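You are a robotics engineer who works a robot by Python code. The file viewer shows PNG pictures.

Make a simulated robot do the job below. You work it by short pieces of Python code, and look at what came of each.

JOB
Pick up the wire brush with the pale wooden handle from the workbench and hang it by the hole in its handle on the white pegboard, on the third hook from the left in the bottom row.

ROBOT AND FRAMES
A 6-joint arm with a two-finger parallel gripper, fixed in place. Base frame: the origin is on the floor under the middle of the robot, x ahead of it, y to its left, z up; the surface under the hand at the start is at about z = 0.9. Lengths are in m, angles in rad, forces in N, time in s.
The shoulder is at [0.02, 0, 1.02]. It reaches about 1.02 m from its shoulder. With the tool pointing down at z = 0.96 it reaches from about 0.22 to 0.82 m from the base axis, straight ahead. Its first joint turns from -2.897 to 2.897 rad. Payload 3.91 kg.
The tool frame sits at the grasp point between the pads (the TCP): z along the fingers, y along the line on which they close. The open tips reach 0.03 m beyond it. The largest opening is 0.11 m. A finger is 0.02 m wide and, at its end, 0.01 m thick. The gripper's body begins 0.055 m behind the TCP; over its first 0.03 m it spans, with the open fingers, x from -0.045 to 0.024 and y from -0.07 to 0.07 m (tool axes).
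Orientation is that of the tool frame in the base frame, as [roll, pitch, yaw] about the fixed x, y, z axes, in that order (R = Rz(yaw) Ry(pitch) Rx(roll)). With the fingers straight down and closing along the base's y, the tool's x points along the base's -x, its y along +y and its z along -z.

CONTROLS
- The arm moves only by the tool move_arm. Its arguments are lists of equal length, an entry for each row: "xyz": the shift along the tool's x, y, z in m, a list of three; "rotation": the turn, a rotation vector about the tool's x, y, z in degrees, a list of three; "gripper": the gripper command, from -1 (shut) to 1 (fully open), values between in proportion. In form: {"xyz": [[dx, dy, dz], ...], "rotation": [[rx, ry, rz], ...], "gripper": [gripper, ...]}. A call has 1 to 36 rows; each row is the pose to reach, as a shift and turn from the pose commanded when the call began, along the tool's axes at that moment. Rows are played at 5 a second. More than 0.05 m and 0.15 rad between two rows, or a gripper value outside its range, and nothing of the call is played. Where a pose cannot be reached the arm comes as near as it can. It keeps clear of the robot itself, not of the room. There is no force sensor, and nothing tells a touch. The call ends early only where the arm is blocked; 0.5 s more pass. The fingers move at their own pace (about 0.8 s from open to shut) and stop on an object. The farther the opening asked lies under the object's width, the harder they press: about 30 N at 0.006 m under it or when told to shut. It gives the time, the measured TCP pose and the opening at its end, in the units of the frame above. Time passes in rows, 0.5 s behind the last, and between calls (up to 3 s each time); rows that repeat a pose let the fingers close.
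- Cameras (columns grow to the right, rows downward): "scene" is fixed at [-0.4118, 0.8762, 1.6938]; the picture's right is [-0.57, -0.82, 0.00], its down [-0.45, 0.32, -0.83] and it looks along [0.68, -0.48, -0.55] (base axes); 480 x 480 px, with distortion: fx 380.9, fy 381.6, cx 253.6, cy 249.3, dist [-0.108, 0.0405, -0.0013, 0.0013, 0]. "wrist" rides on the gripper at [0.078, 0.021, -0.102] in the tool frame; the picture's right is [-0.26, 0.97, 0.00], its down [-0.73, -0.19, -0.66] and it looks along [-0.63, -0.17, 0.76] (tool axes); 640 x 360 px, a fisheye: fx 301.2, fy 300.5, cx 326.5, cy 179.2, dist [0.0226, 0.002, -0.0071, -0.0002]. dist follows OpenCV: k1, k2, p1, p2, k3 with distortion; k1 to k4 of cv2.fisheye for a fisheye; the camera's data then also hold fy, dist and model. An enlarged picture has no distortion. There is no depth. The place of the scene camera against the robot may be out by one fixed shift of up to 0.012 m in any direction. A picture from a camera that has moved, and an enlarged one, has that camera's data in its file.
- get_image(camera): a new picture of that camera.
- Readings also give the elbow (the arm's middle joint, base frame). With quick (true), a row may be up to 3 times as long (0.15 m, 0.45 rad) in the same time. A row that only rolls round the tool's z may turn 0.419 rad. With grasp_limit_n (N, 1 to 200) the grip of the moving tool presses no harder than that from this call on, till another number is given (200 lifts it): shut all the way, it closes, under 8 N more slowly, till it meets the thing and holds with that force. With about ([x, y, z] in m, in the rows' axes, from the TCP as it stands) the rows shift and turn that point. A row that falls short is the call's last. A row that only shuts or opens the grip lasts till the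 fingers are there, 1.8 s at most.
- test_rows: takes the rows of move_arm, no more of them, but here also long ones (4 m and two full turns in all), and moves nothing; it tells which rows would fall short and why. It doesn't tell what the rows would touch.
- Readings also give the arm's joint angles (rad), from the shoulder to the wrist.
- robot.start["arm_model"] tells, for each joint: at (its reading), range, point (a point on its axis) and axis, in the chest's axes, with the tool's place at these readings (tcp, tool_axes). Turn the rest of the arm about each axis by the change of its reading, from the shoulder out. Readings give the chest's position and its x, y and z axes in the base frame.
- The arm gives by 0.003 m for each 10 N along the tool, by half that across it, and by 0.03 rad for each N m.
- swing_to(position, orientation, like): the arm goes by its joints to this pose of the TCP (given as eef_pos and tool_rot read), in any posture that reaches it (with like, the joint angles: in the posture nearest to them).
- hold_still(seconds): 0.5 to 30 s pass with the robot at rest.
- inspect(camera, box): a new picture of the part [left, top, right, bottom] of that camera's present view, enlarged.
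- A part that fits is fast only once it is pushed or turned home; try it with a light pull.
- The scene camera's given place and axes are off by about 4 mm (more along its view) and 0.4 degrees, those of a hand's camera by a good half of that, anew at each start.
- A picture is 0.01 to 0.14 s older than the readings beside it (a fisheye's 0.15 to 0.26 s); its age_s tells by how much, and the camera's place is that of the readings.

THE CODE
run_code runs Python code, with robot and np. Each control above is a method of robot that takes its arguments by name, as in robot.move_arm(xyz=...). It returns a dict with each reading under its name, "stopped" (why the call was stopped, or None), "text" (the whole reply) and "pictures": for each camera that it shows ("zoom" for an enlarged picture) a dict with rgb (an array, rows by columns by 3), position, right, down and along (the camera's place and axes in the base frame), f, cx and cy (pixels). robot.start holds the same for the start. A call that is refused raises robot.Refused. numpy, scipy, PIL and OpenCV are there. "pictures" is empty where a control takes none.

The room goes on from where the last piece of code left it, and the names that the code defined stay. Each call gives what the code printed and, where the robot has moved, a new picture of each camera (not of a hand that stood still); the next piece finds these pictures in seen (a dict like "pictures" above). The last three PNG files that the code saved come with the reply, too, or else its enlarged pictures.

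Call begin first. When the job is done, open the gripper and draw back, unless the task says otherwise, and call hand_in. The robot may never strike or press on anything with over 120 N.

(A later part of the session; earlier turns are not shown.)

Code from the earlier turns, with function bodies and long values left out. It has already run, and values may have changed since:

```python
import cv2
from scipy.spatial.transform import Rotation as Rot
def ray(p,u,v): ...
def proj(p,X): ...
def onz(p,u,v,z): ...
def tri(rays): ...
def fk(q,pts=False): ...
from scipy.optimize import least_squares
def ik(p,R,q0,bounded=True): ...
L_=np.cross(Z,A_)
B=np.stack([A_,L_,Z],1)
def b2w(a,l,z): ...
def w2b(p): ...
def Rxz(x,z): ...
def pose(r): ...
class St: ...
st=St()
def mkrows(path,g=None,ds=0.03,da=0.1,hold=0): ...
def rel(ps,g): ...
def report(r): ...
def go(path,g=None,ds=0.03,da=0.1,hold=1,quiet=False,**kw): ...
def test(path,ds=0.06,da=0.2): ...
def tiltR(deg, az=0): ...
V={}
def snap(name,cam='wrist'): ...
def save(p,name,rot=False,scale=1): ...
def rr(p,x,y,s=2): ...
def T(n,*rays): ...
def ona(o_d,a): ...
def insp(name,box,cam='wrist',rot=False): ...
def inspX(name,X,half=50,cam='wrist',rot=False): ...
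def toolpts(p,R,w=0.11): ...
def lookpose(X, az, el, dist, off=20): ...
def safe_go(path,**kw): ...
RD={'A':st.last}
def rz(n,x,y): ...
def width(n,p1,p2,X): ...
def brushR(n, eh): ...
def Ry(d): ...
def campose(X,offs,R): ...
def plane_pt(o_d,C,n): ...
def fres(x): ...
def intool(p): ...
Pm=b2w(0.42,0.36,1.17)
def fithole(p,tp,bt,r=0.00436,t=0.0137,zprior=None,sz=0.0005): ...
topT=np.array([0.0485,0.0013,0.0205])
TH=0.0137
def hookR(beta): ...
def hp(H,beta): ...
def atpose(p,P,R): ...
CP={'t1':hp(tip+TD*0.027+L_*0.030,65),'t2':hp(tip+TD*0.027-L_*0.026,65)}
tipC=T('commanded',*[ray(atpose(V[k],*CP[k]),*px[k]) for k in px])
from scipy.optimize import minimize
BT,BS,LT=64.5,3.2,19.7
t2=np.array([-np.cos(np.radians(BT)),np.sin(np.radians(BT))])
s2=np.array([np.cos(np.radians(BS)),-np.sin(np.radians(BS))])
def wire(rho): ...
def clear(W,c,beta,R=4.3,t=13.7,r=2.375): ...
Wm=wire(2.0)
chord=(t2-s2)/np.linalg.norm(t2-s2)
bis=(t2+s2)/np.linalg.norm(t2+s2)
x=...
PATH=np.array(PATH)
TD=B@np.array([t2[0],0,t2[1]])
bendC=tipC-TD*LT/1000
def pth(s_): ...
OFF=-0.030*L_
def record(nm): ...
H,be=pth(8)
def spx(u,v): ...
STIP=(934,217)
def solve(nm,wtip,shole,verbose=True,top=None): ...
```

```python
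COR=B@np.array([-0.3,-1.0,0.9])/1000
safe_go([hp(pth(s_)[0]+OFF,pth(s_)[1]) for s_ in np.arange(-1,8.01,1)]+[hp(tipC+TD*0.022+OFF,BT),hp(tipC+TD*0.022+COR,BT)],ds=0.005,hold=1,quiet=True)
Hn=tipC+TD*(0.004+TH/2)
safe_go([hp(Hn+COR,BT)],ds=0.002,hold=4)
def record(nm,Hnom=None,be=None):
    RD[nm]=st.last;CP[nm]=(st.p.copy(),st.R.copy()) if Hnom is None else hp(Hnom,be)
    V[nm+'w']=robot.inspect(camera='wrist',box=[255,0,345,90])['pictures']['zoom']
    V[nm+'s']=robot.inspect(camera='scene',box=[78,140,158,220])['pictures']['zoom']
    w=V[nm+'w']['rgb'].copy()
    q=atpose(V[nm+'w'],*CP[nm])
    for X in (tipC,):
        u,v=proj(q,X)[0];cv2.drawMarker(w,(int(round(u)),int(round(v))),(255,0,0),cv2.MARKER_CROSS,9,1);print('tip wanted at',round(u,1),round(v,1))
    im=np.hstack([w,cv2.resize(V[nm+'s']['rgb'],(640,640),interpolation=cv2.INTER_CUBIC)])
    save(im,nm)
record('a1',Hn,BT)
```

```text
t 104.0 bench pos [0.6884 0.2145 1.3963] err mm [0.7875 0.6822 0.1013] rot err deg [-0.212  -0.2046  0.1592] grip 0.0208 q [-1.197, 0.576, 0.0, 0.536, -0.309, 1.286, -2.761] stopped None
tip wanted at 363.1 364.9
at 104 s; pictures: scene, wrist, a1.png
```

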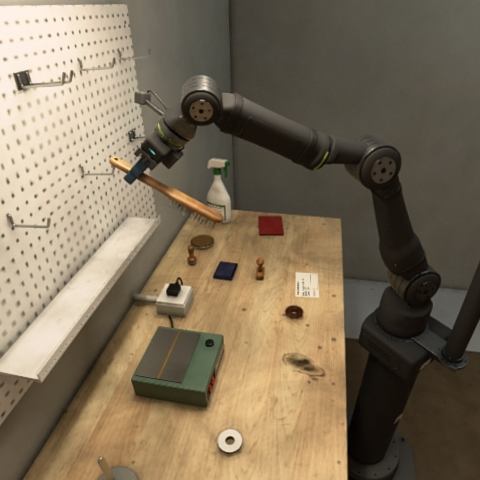

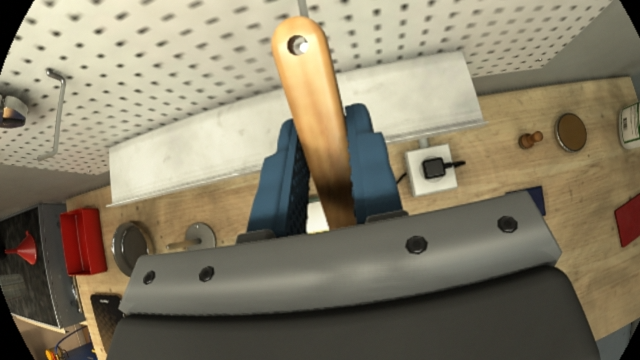

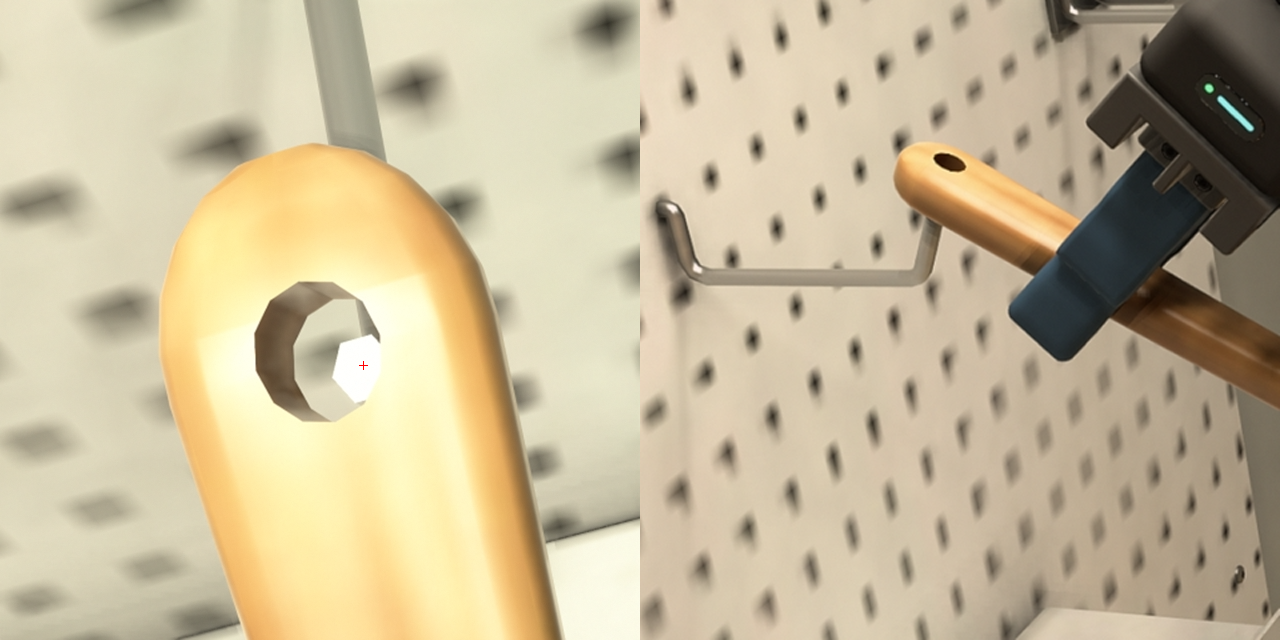

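```python
solve('a1',(362,369),(949.5,162))
Hn=tipC+TD*0.001
go([hp(Hn+COR,BT)],ds=0.002,hold=3);record('a2',Hn,BT)
Hn=tipC-TD*0.006
go([hp(Hn+COR,BT)],ds=0.002,hold=3);record('a3',Hn,BT)
```

```text
a1 offset mm (a,l,z) [ 0.0373 -0.2183  0.3351] resid 1.55 | eef [ 0.4875 -0.3178  1.0013] fk [1.1235 0.3571 0.9676]
t 105.7 bench pos [0.6926 0.2153 1.3875] err mm [0.7896 1.5307 0.1918] rot err deg [-0.212  -0.2046  0.1592] grip 0.0208 q [-1.196, 0.578, 0.0, 0.557, -0.309, 1.264, -2.756] stopped None
tip wanted at 342.0 354.9
t 107.2 bench pos [0.6957 0.216  1.3811] err mm [0.8165 2.1671 0.1099] rot err deg [-0.212  -0.2046  0.1592] grip 0.0208 q [-1.192, 0.578, 0.0, 0.574, -0.309, 1.246, -2.752] stopped None
tip wanted at 324.9 346.9
at 107 s; pictures: scene, wrist, a2.png, a3.png
```

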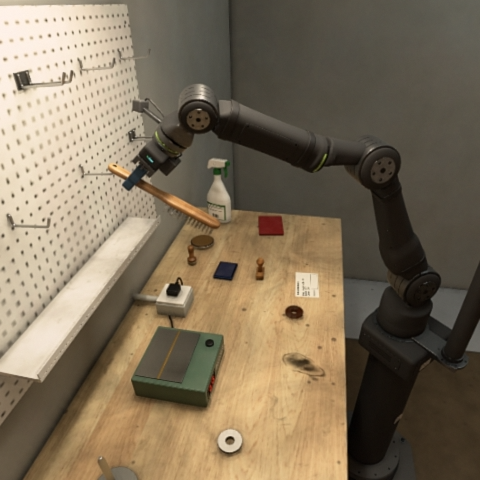

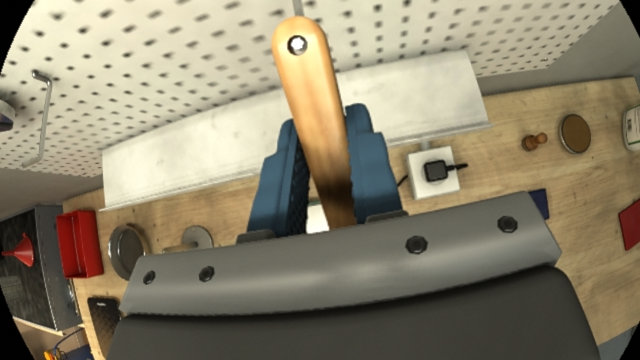

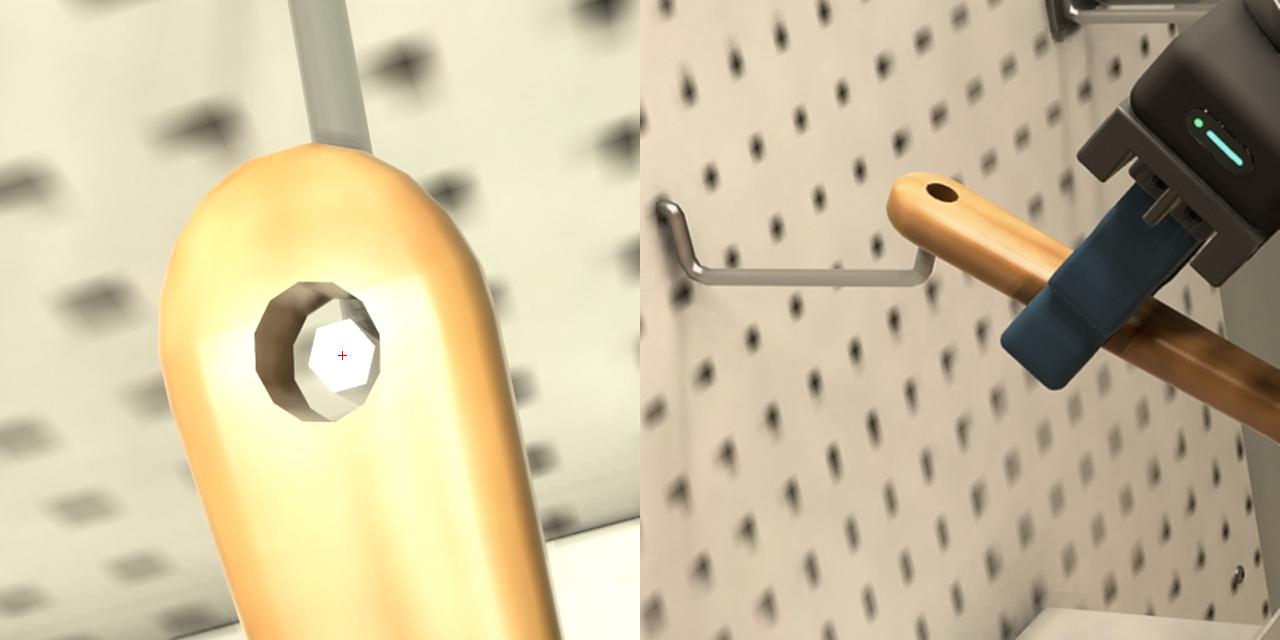

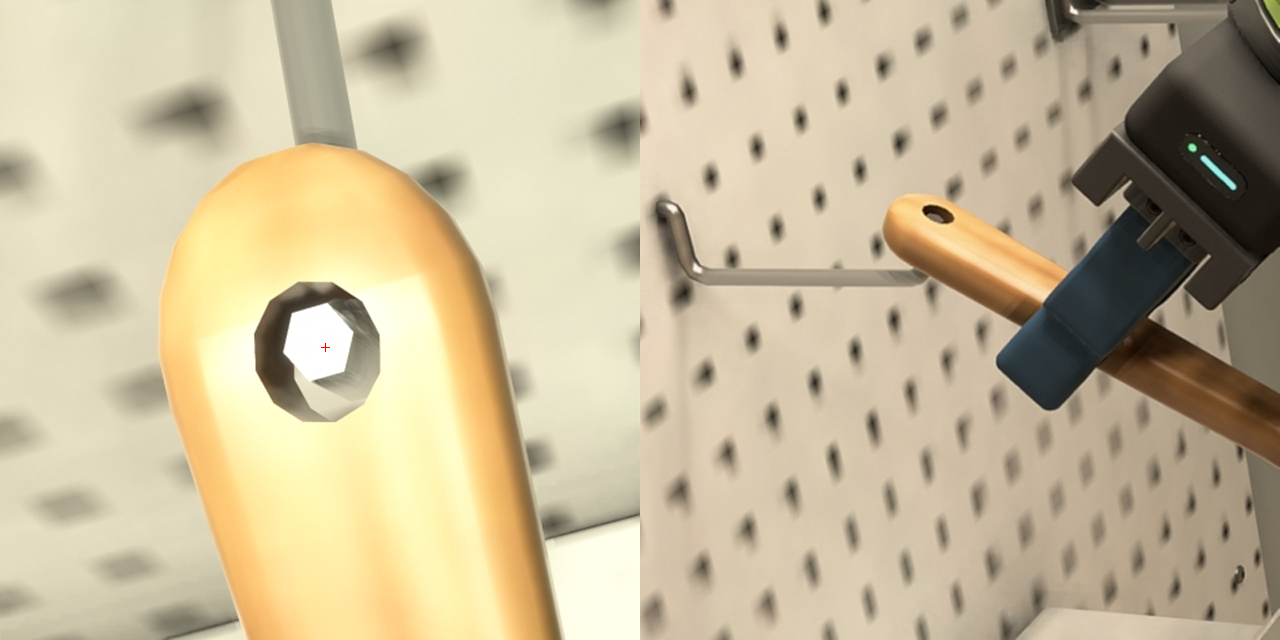

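```python
solve('a2',(341.5,355),(942,192.5));solve('a3',(318.5,341),(938,213))
st.s=12
def adv(s1,nm,cor,step=0.33):
    global COR
    n=max(1,int(np.ceil(abs(s1-st.s)/step)));c1=B@np.array(cor)/1000
    path=[]
    for i in range(1,n+1):
        s_=st.s+(s1-st.s)*i/n;H,be=pth(s_);path.append(hp(H+COR+(c1-COR)*i/n,be))
    safe_go(path,ds=0.003,hold=3);st.s=s1;COR=c1
    record(nm,*pth(s1))
adv(8,'b8',(-0.1,-0.8,0.7),step=1)
adv(5,'b5',(-0.6,-0.9,1.0))
```

```text
a2 offset mm (a,l,z) [-0.2363 -0.0998  0.305 ] resid 1.11 | eef [0.4896 0.5307 1.0918] fk [0.7678 1.7095 0.7537]
a3 offset mm (a,l,z) [-0.7661 -0.4285  0.337 ] resid 0.27 | eef [0.5165 1.1671 1.0099] fk [0.9852 0.3683 0.8257]
t 108.7 bench pos [0.6978 0.217  1.3763] err mm [ 0.8243  3.0278 -0.1984] rot err deg [-0.1718 -0.0204  0.2568] grip 0.0208 q [-1.192, 0.578, 0.0, 0.588, -0.311, 1.23, -2.749] stopped None
tip wanted at 312.9 340.3
t 111.4 bench pos [0.7029 0.2162 1.3645] err mm [0.5647 2.35   0.9047] rot err deg [-0.3122 -0.1359  0.0478] grip 0.0208 q [-1.208, 0.485, 0.0, 0.843, -0.466, 0.897, -2.611] stopped None
tip wanted at 292.7 292.3
at 111 s; pictures: scene, wrist, b8.png, b5.png
```

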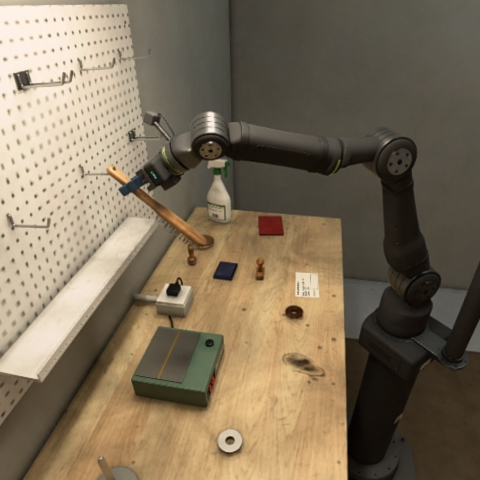

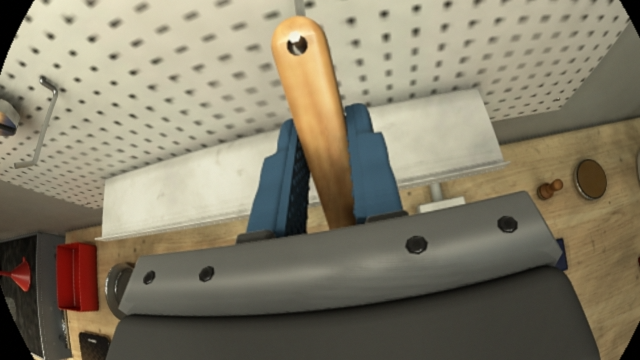

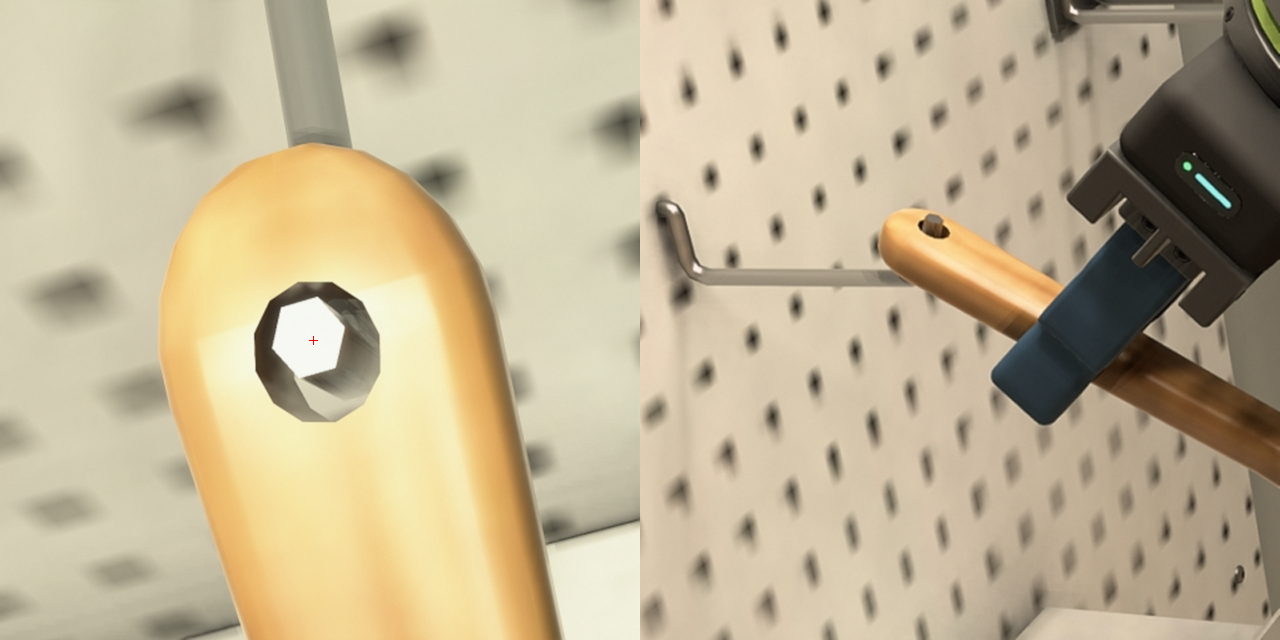

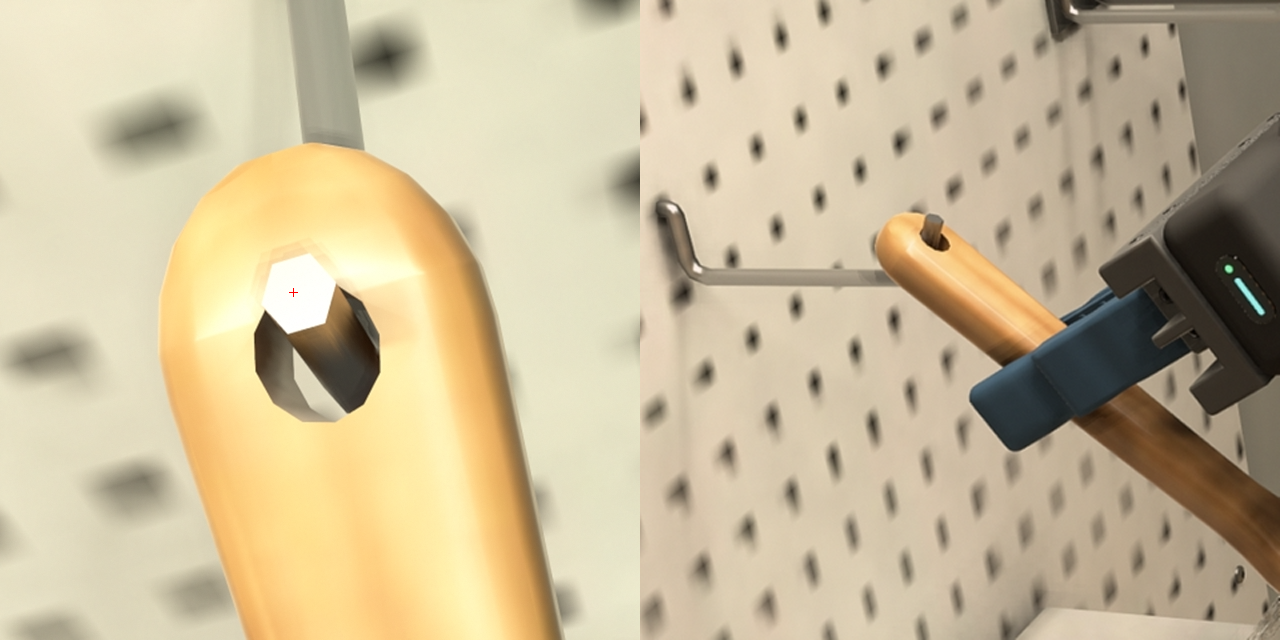

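```python
solve('b8',(309,337),(934.5,229.5));solve('b5',(299,293),(935,240.5))
adv(2.5,'b2',(-0.9,-1.2,1.2))
```

```text
b8 offset mm (a,l,z) [-0.1969 -0.1873 -0.2686] resid 1.92 | eef [0.7243 2.2278 0.5016] fk [1.0833 1.2187 0.2082]
b5 offset mm (a,l,z) [-0.4269  0.2687  0.5131] resid 2.13 | eef [-0.0353  1.45    1.9047] fk [0.5063 2.0581 1.8104]
t 113.7 bench pos [0.7112 0.2148 1.3544] err mm [ 2.8546  1.2357 -0.1453] rot err deg [-0.1197  0.2298  0.4406] grip 0.0208 q [-1.21, 0.45, 0.0, 0.99, -0.656, 0.672, -2.431] stopped None
tip wanted at 275.8 247.1
at 114 s; pictures: scene, wrist, b2.png
```

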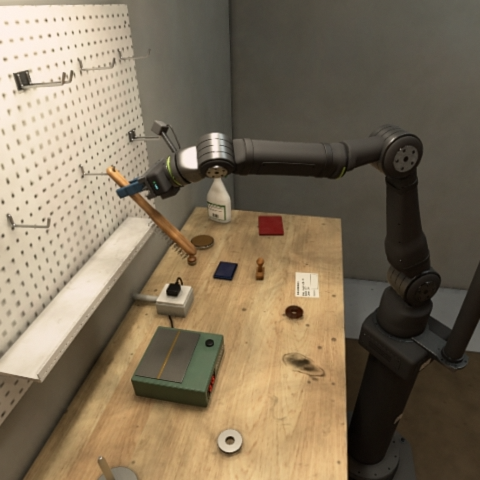

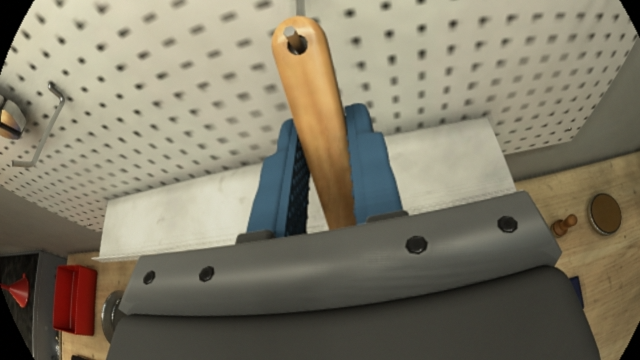

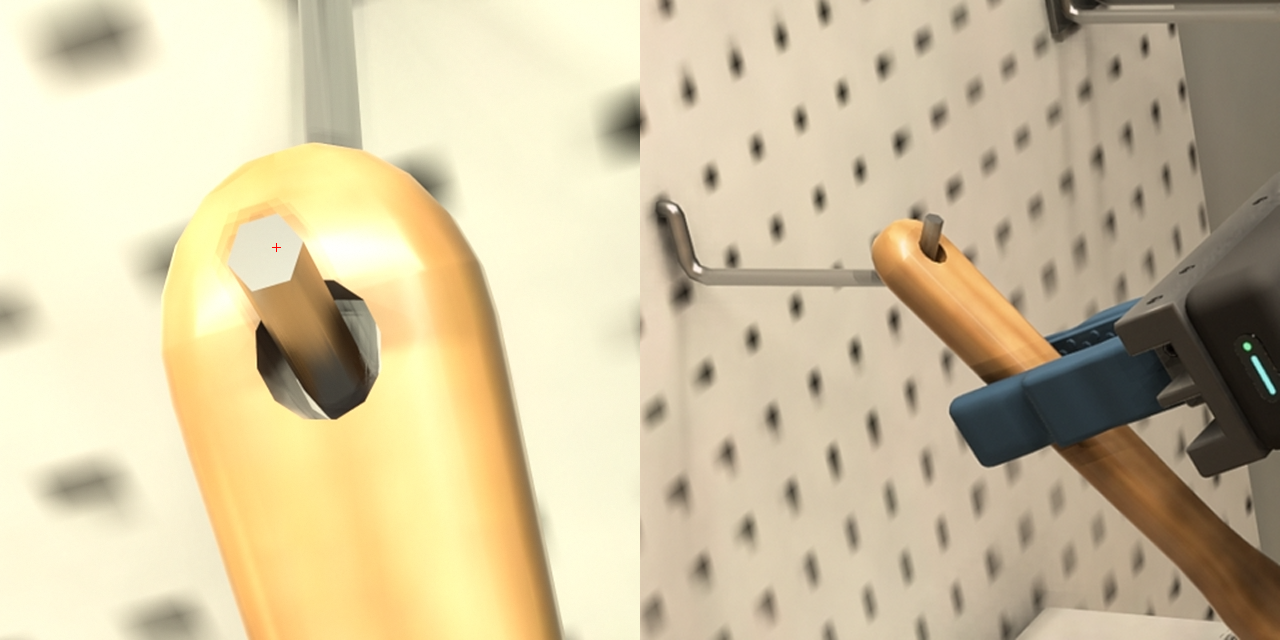

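```python
solve('b2',(267,252),(933,252))
insp('b2_full',[95,155,215,275],cam='scene')
insp('b2_z',[280,15,320,60])
insp('b2_zs',[98,160,126,188],cam='scene')
# head end in tool frame from the earlier profile picture
def on_toolplane(p,uv,P,R,y=0.0):
    o,d=ray(p,*uv);n=R[:,1];X=o+d*(((P+n*y-o)@n)/(d@n));return R.T@(X-P)
P,R=Pm,tiltR(90,0)
h_=on_toolplane(V['prof'],(410,304),P,R);e_=on_toolplane(V['prof'],(25,171),P,R);print(h_,e_,e_-h_,np.degrees(np.arctan2(-(e_-h_)[2],-(e_-h_)[0])))
```

```text
b2 offset mm (a,l,z) [ 0.5201 -0.5133 -0.3127] resid 2.89 | eef [1.9546 0.0357 1.0547] fk [0.7522 0.1764 0.952 ]
[0.0386 0.     0.0196] [-0.2091  0.     -0.0531] [-0.2476 -0.     -0.0727] 16.366348150371827
at 114 s; pictures: b2_full.png, b2_z.png, b2_zs.png
```

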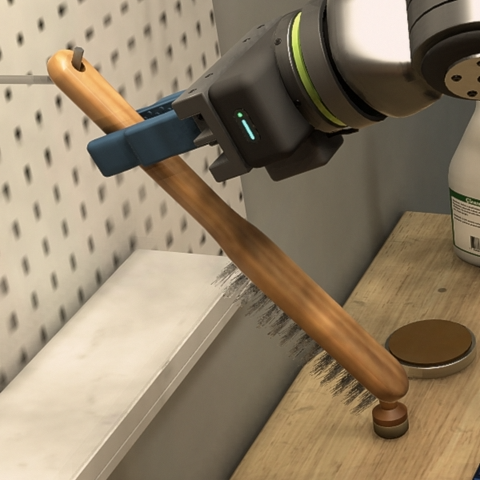

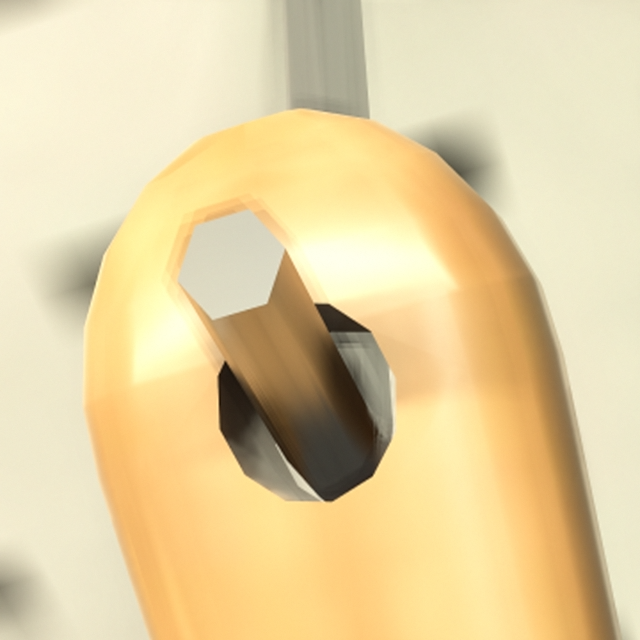

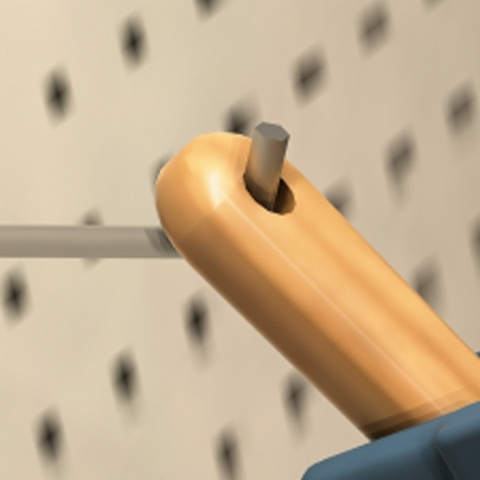

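```python
SOFF=None
o,dt=ray(V['b2s'],*spx(*STIP));SOFF=o+dt*((tipC-o)@dt)-tipC
def warp(p,P,R,xr=(0.07,-0.09),zr=(-0.05,0.05),res=0.0002,y=0.0):
    xs=np.arange(xr[0],xr[1],-res);zs=np.arange(zr[0],zr[1],res)
    X,Zz=np.meshgrid(xs,zs);pts=np.stack([X.ravel(),np.full(X.size,y),Zz.ravel()],1)@R.T+P+SOFF
    uv=proj(p,pts).astype(np.float32)
    return cv2.remap(p['rgb'],uv[:,0].reshape(X.shape),uv[:,1].reshape(X.shape),cv2.INTER_CUBIC)
ims=[warp(V[k+'s'],*CP[k]) for k in ('r3','b5','b2')]
def edge(im):
    f=im.astype(float);return (f[...,0]-f[...,2])/(f.sum(2)+1)
for k,im in zip(('r3','b5','b2'),ims):
    m=edge(im)>0.2;out=[]
    for c in (130,200,260,470,520,570):
        r_=np.where(m[:,c])[0];out.append((c,int(r_.min()),int(r_.max())) if len(r_) else None)
    print(k,out)
save(np.vstack(ims),'cmp')
P,R=CP['b2']
h_=on_toolplane(V['b2_full'],(78,66),P+SOFF,R);e_=on_toolplane(V['b2_full'],(404,393),P+SOFF,R);print(h_,e_,e_-h_,np.degrees(np.arctan2(-(e_-h_)[2],-(e_-h_)[0])))
```

```text
r3 [(130, 328, 452), (200, 307, 438), (260, 288, 417), (470, 224, 346), (520, 208, 328), (570, 192, 310)]
b5 [(130, 307, 440), (200, 287, 418), (260, 270, 399), (470, 43, 331), (520, 195, 314), (570, 180, 297)]
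b2 [(130, 307, 444), (200, 287, 420), (260, 269, 400), (470, 36, 328), (520, 14, 310), (570, 172, 292)]
[0.0481 0.     0.0197] [-0.1944 -0.     -0.0591] [-0.2425 -0.     -0.0788] 18.011954433760273
at 114 s; pictures: cmp.png
```

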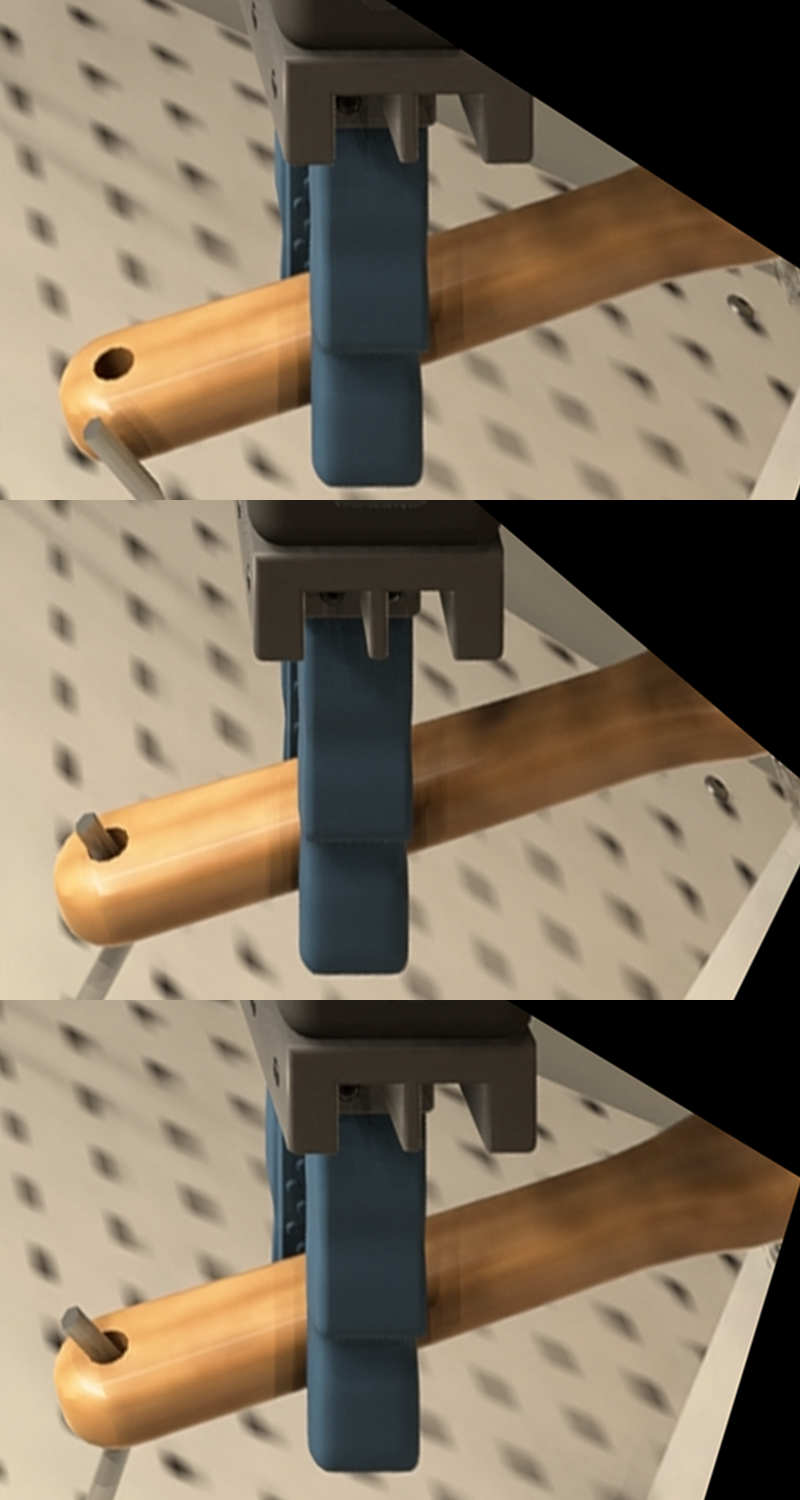

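```python
adv(1.2,'b1',(-0.8,-1.0,1.2),step=0.2)
adv(0,'b0',(-0.7,-0.9,1.2),step=0.2)
```

```text
t 115.8 bench pos [0.7134 0.2146 1.3503] err mm [1.1604 0.8236 0.0261] rot err deg [-0.2011  0.0916  0.2193] grip 0.0208 q [-1.211, 0.443, 0.0, 1.049, -0.81, 0.574, -2.285] stopped None
tip wanted at 266.8 221.8
t 117.7 bench pos [0.7171 0.2145 1.3463] err mm [ 1.0333  0.6529 -0.3479] rot err deg [-0.0184  0.137   0.247 ] grip 0.0208 q [-1.213, 0.443, 0.0, 1.094, -0.988, 0.503, -2.11] stopped None
tip wanted at 258.6 197.3
at 118 s; pictures: scene, wrist, b1.png, b0.png
```

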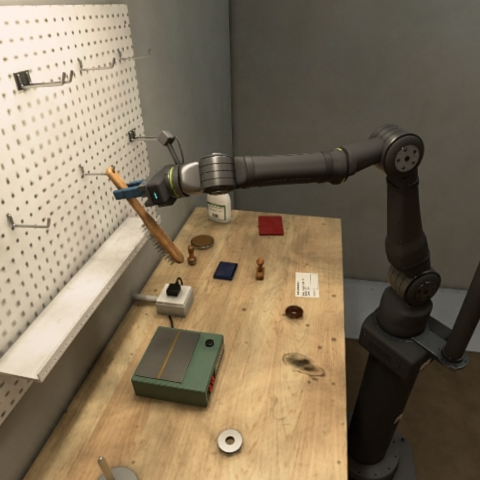

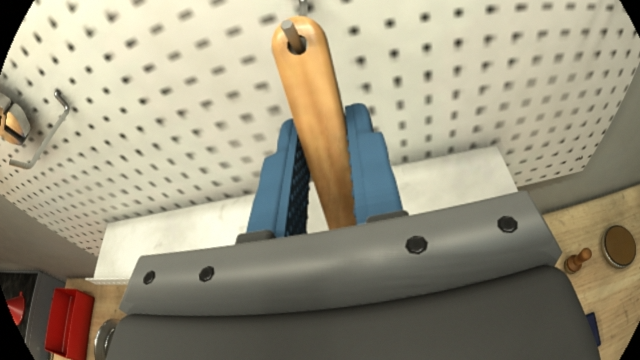

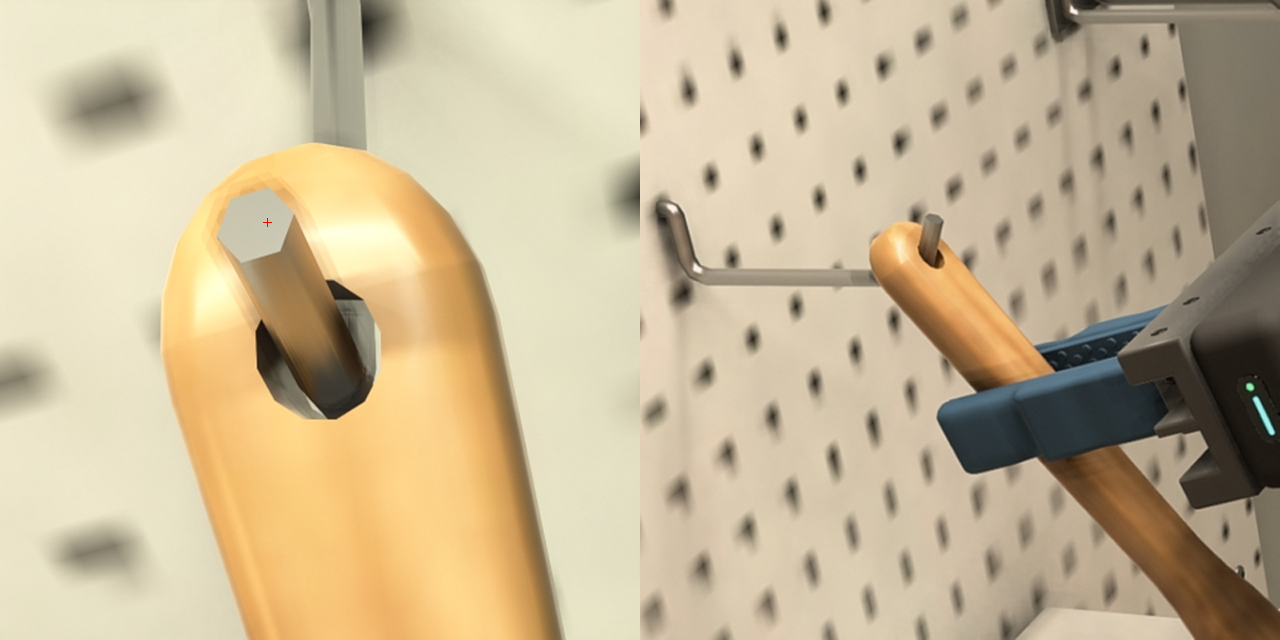

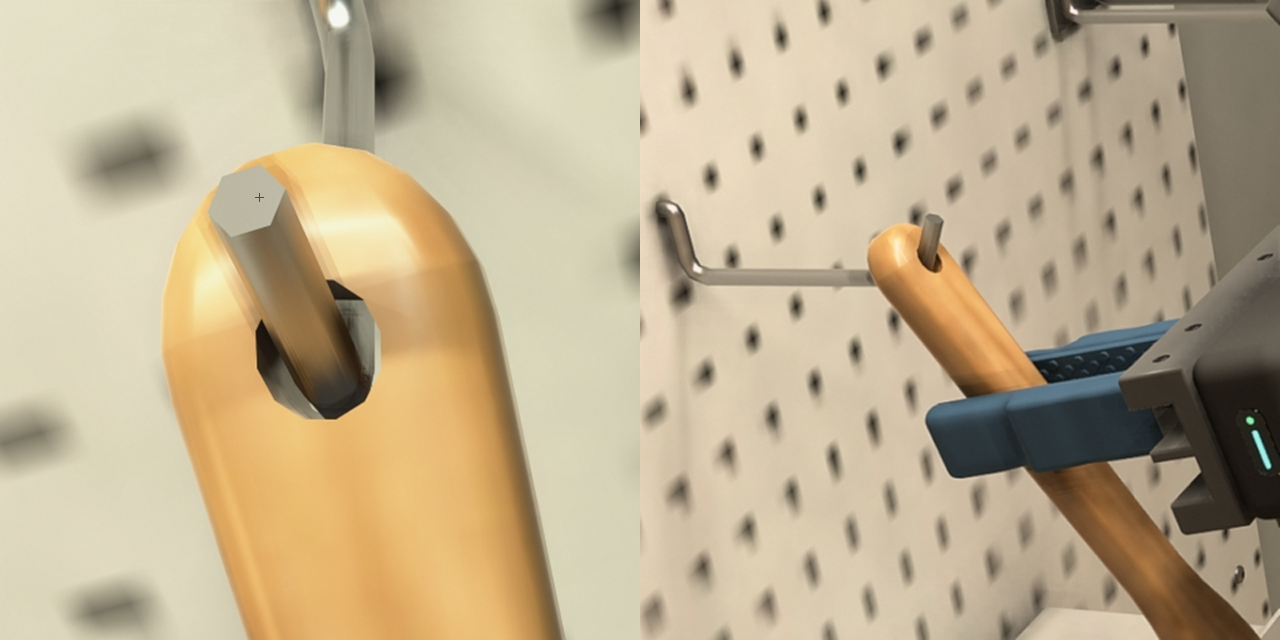

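```python
solve('b1',(256,225),(932,257));solve('b0',(248,201.5),(930,260.5))
adv(-2,'bm2',(-0.7,-0.6,1.2),step=0.2)
insp('bm2_full',[85,155,205,275],cam='scene')
```

```text
b1 offset mm (a,l,z) [ 0.5354 -0.586  -0.4039] resid 3.28 | eef [ 0.3604 -0.1764  1.2261] fk [ 0.8788 -0.3147  1.8468]
b0 offset mm (a,l,z) [ 0.6039 -0.5717 -0.3137] resid 3.23 | eef [ 0.3333 -0.2471  0.8521] fk [0.4836 0.7482 2.111 ]
t 120.4 bench pos [0.7235 0.2145 1.3411] err mm [ 0.5096  0.3529 -0.1877] rot err deg [-0.0731  0.1038  0.0197] grip 0.0208 q [-1.213, 0.456, 0.0, 1.155, -1.393, 0.435, -1.717] stopped None
tip wanted at 244.9 154.6
at 120 s; pictures: scene, wrist, bm2.png, bm2_full.png
```

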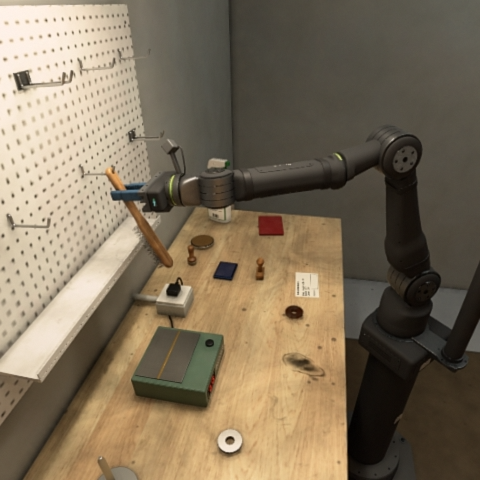

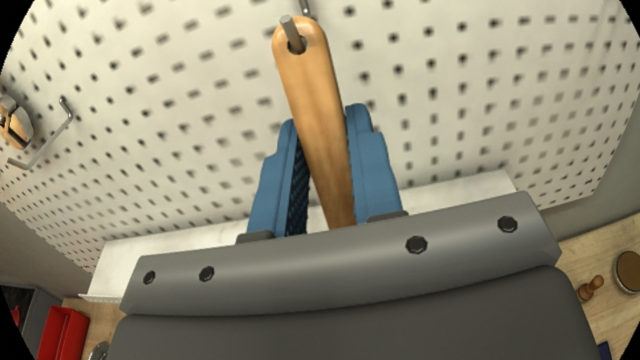

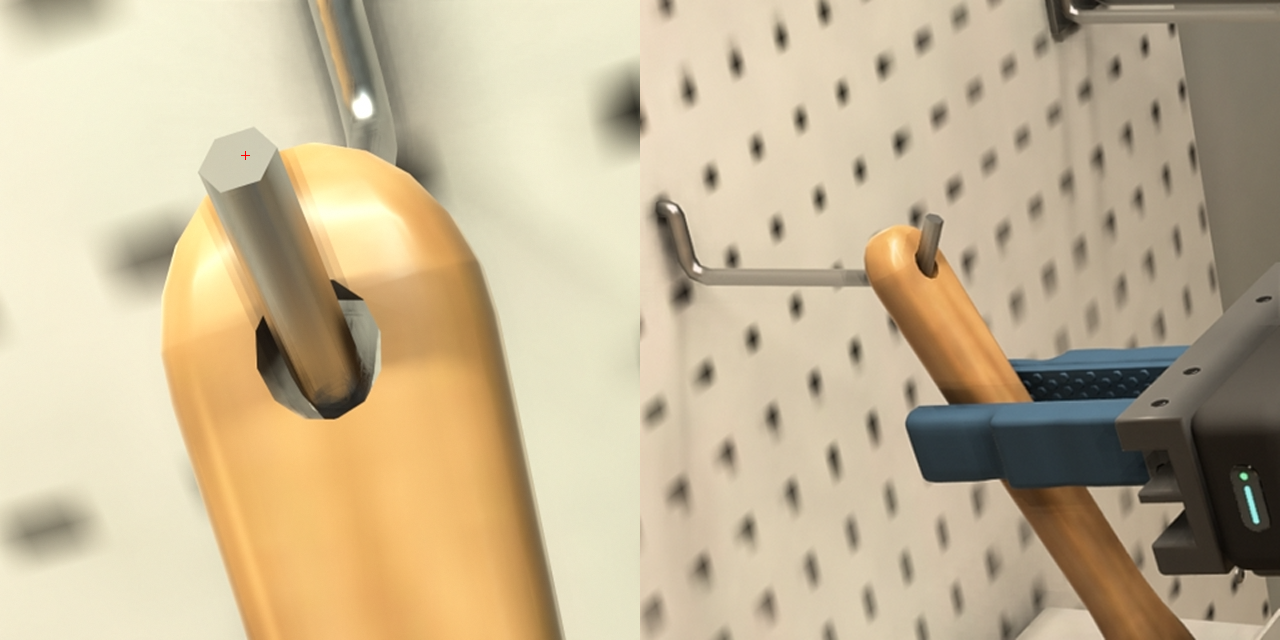

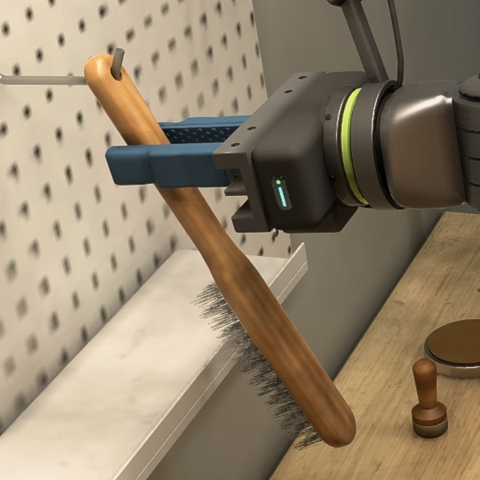

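```python
def sideview(p,l=0.2134,ar=(0.83,0.58),zr=(1.42,1.10),res=0.0004):
    As=np.arange(ar[0],ar[1],-res);zs=np.arange(zr[0],zr[1],-res)
    X,Zz=np.meshgrid(As,zs);pts=np.stack([X.ravel(),np.full(X.size,l),Zz.ravel()],1)@B.T+SOFF
    uv=proj(p,pts).astype(np.float32)
    im=cv2.remap(p['rgb'],uv[:,0].reshape(X.shape),uv[:,1].reshape(X.shape),cv2.INTER_CUBIC)
    f=lambda a,z:(int(round((ar[0]-a)/res)),int(round((zr[0]-z)/res)))
    cv2.drawMarker(im,f(0.7275,1.2),(255,0,0),cv2.MARKER_CROSS,12,1)
    b=w2b(bendC);cv2.drawMarker(im,f(b[0],b[2]),(255,0,0),cv2.MARKER_CROSS,12,1)
    return im
save(sideview(V['bm2_full']),'sv')
solve('bm2',(239.5,159.5),(927,265))
```

```text
bm2 offset mm (a,l,z) [ 0.1907 -0.3473  0.025 ] resid 2.69 | eef [-0.1904 -0.2471  1.0123] fk [0.6277 1.1632 1.441 ]
at 120 s; pictures: sv.png
```

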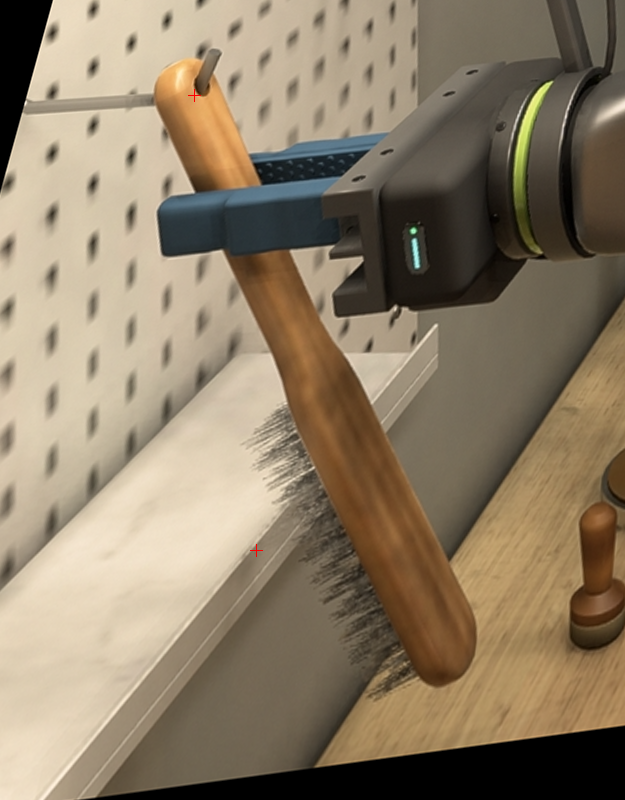

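```python
adv(-3.3,'bm3',(-0.5,-0.5,1.2),step=0.2)
insp('bm3_full',[85,155,205,275],cam='scene')
adv(-4.1,'bm4',(-0.4,-0.5,1.2),step=0.15)
insp('bm4_full',[85,155,205,275],cam='scene')
save(np.hstack([sideview(V['bm3_full']),sideview(V['bm4_full'])]),'sv')
```

```text
t 122.5 bench pos [0.7288 0.2177 1.3382] err mm [ 0.7202  3.4349 -0.0669] rot err deg [-0.1547 -0.0029  0.3616] grip 0.0208 q [-1.211, 0.471, 0.0, 1.185, -1.693, 0.429, -1.426] stopped None
tip wanted at 236.0 125.7
t 124.4 bench pos [0.7306 0.2155 1.3373] err mm [-0.7794  1.2429  0.709 ] rot err deg [0.0018 0.3637 0.3128] grip 0.0208 q [-1.206, 0.48, 0.0, 1.199, -1.85, 0.438, -1.271] stopped None
tip wanted at 230.5 107.2
at 124 s; pictures: scene, wrist, bm4.png, bm4_full.png, sv.png
```

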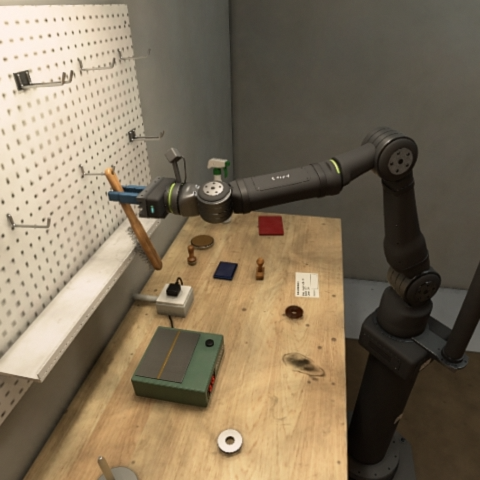

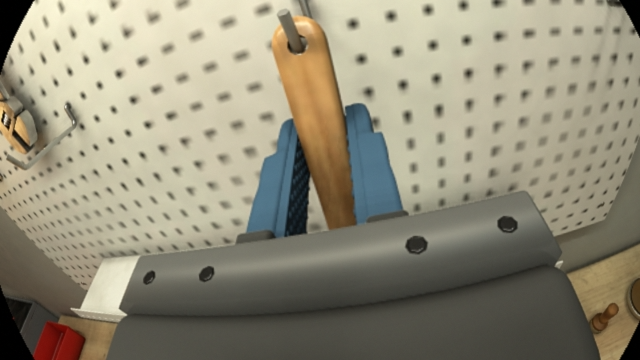

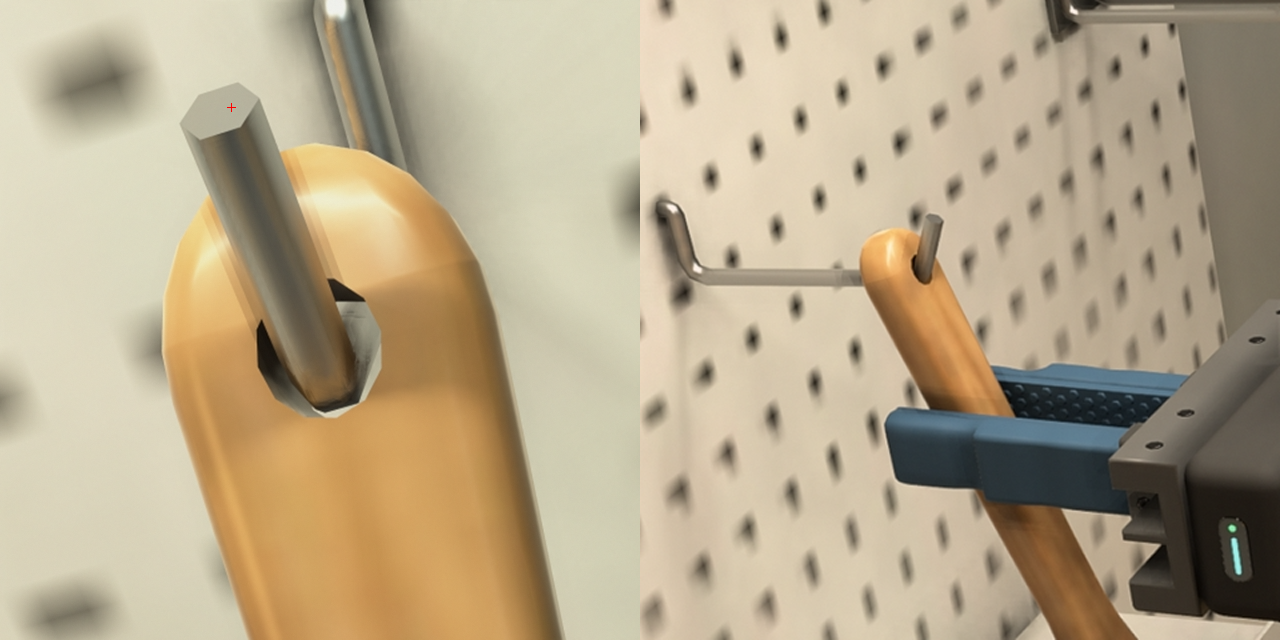

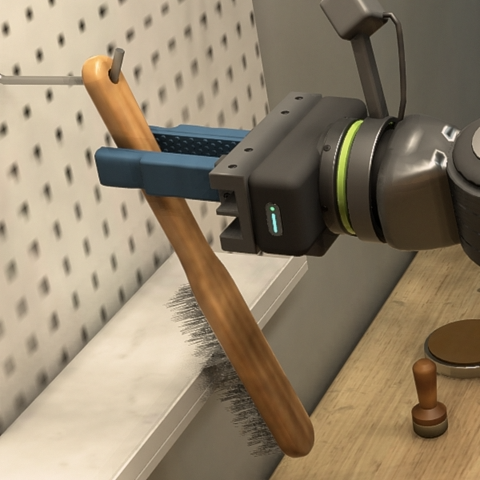

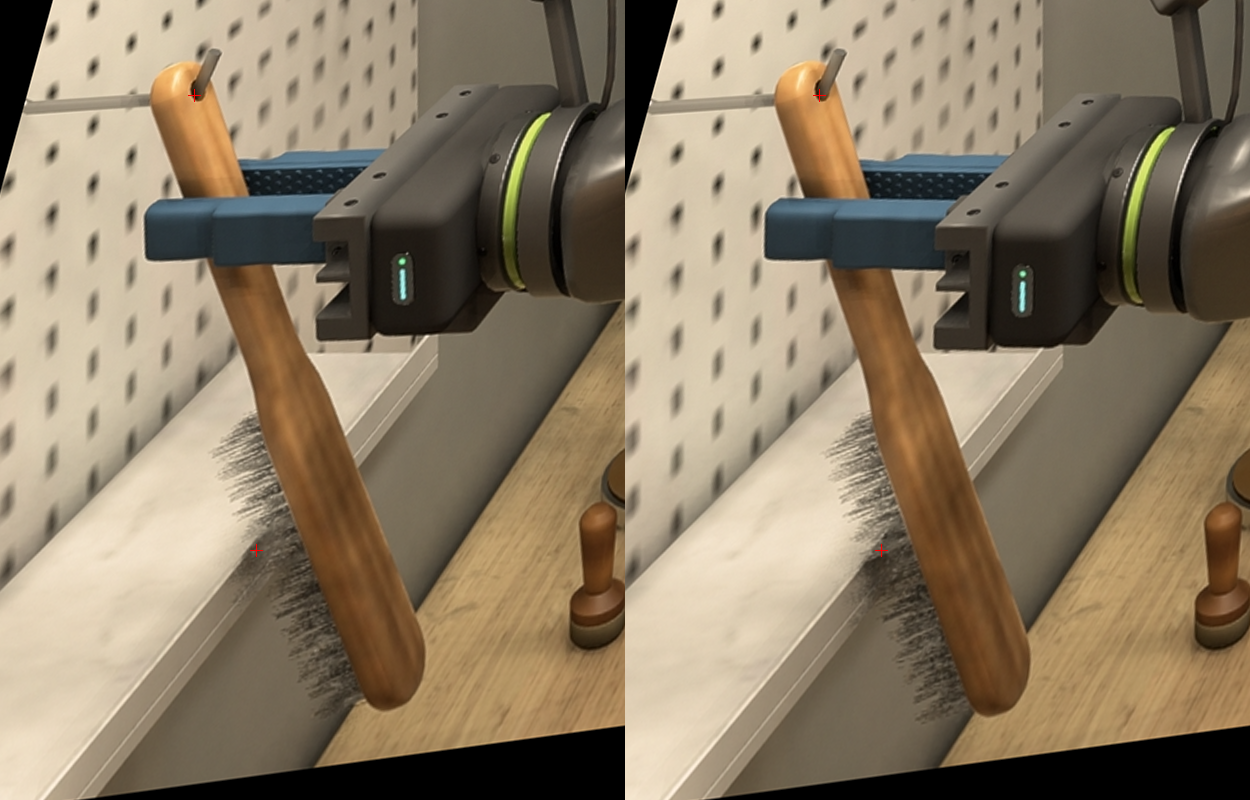

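```python
go([(st.p,st.R)],g=-1,hold=6,grasp_limit_n=6)
go([(st.p,st.R)],g=-1,hold=6,grasp_limit_n=2)
insp('e0',[85,155,205,275],cam='scene')
go([(st.p,st.R)],g=2*0.030/0.11-1,hold=5)
go([(st.p,st.R)],g=2*0.055/0.11-1,hold=5)
record('e1')
insp('e1_full',[85,155,205,275],cam='scene')
save(np.hstack([sideview(V['e0']),sideview(V['e1_full'])]),'sv')
```

```text
t 125.9 bench pos [0.7308 0.2155 1.3372] err mm [-0.5673  1.1721  0.609 ] rot err deg [ 0.0766 -0.15    0.1991] grip 0.0214 q [-1.206, 0.482, 0.0, 1.203, -1.878, 0.442, -1.243] stopped None
t 127.4 bench pos [0.7308 0.2155 1.3372] err mm [-0.5673  1.1721  0.609 ] rot err deg [ 0.0737 -0.1501  0.3137] grip 0.0215 q [-1.206, 0.482, 0.0, 1.203, -1.88, 0.442, -1.243] stopped None
t 129.2 bench pos [0.7308 0.2155 1.3372] err mm [-0.5673  1.1721  0.609 ] rot err deg [ 0.0767 -0.1499  0.3137] grip 0.0296 q [-1.206, 0.482, 0.0, 1.203, -1.878, 0.442, -1.243] stopped None
t 131.0 bench pos [0.7308 0.2155 1.3372] err mm [-0.5673  1.1721  0.609 ] rot err deg [ 0.0767 -0.1499  0.3137] grip 0.0541 q [-1.206, 0.482, 0.0, 1.203, -1.878, 0.442, -1.243] stopped None
tip wanted at 230.5 131.3
at 131 s; pictures: scene, wrist, e1.png, e1_full.png, sv.png
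```

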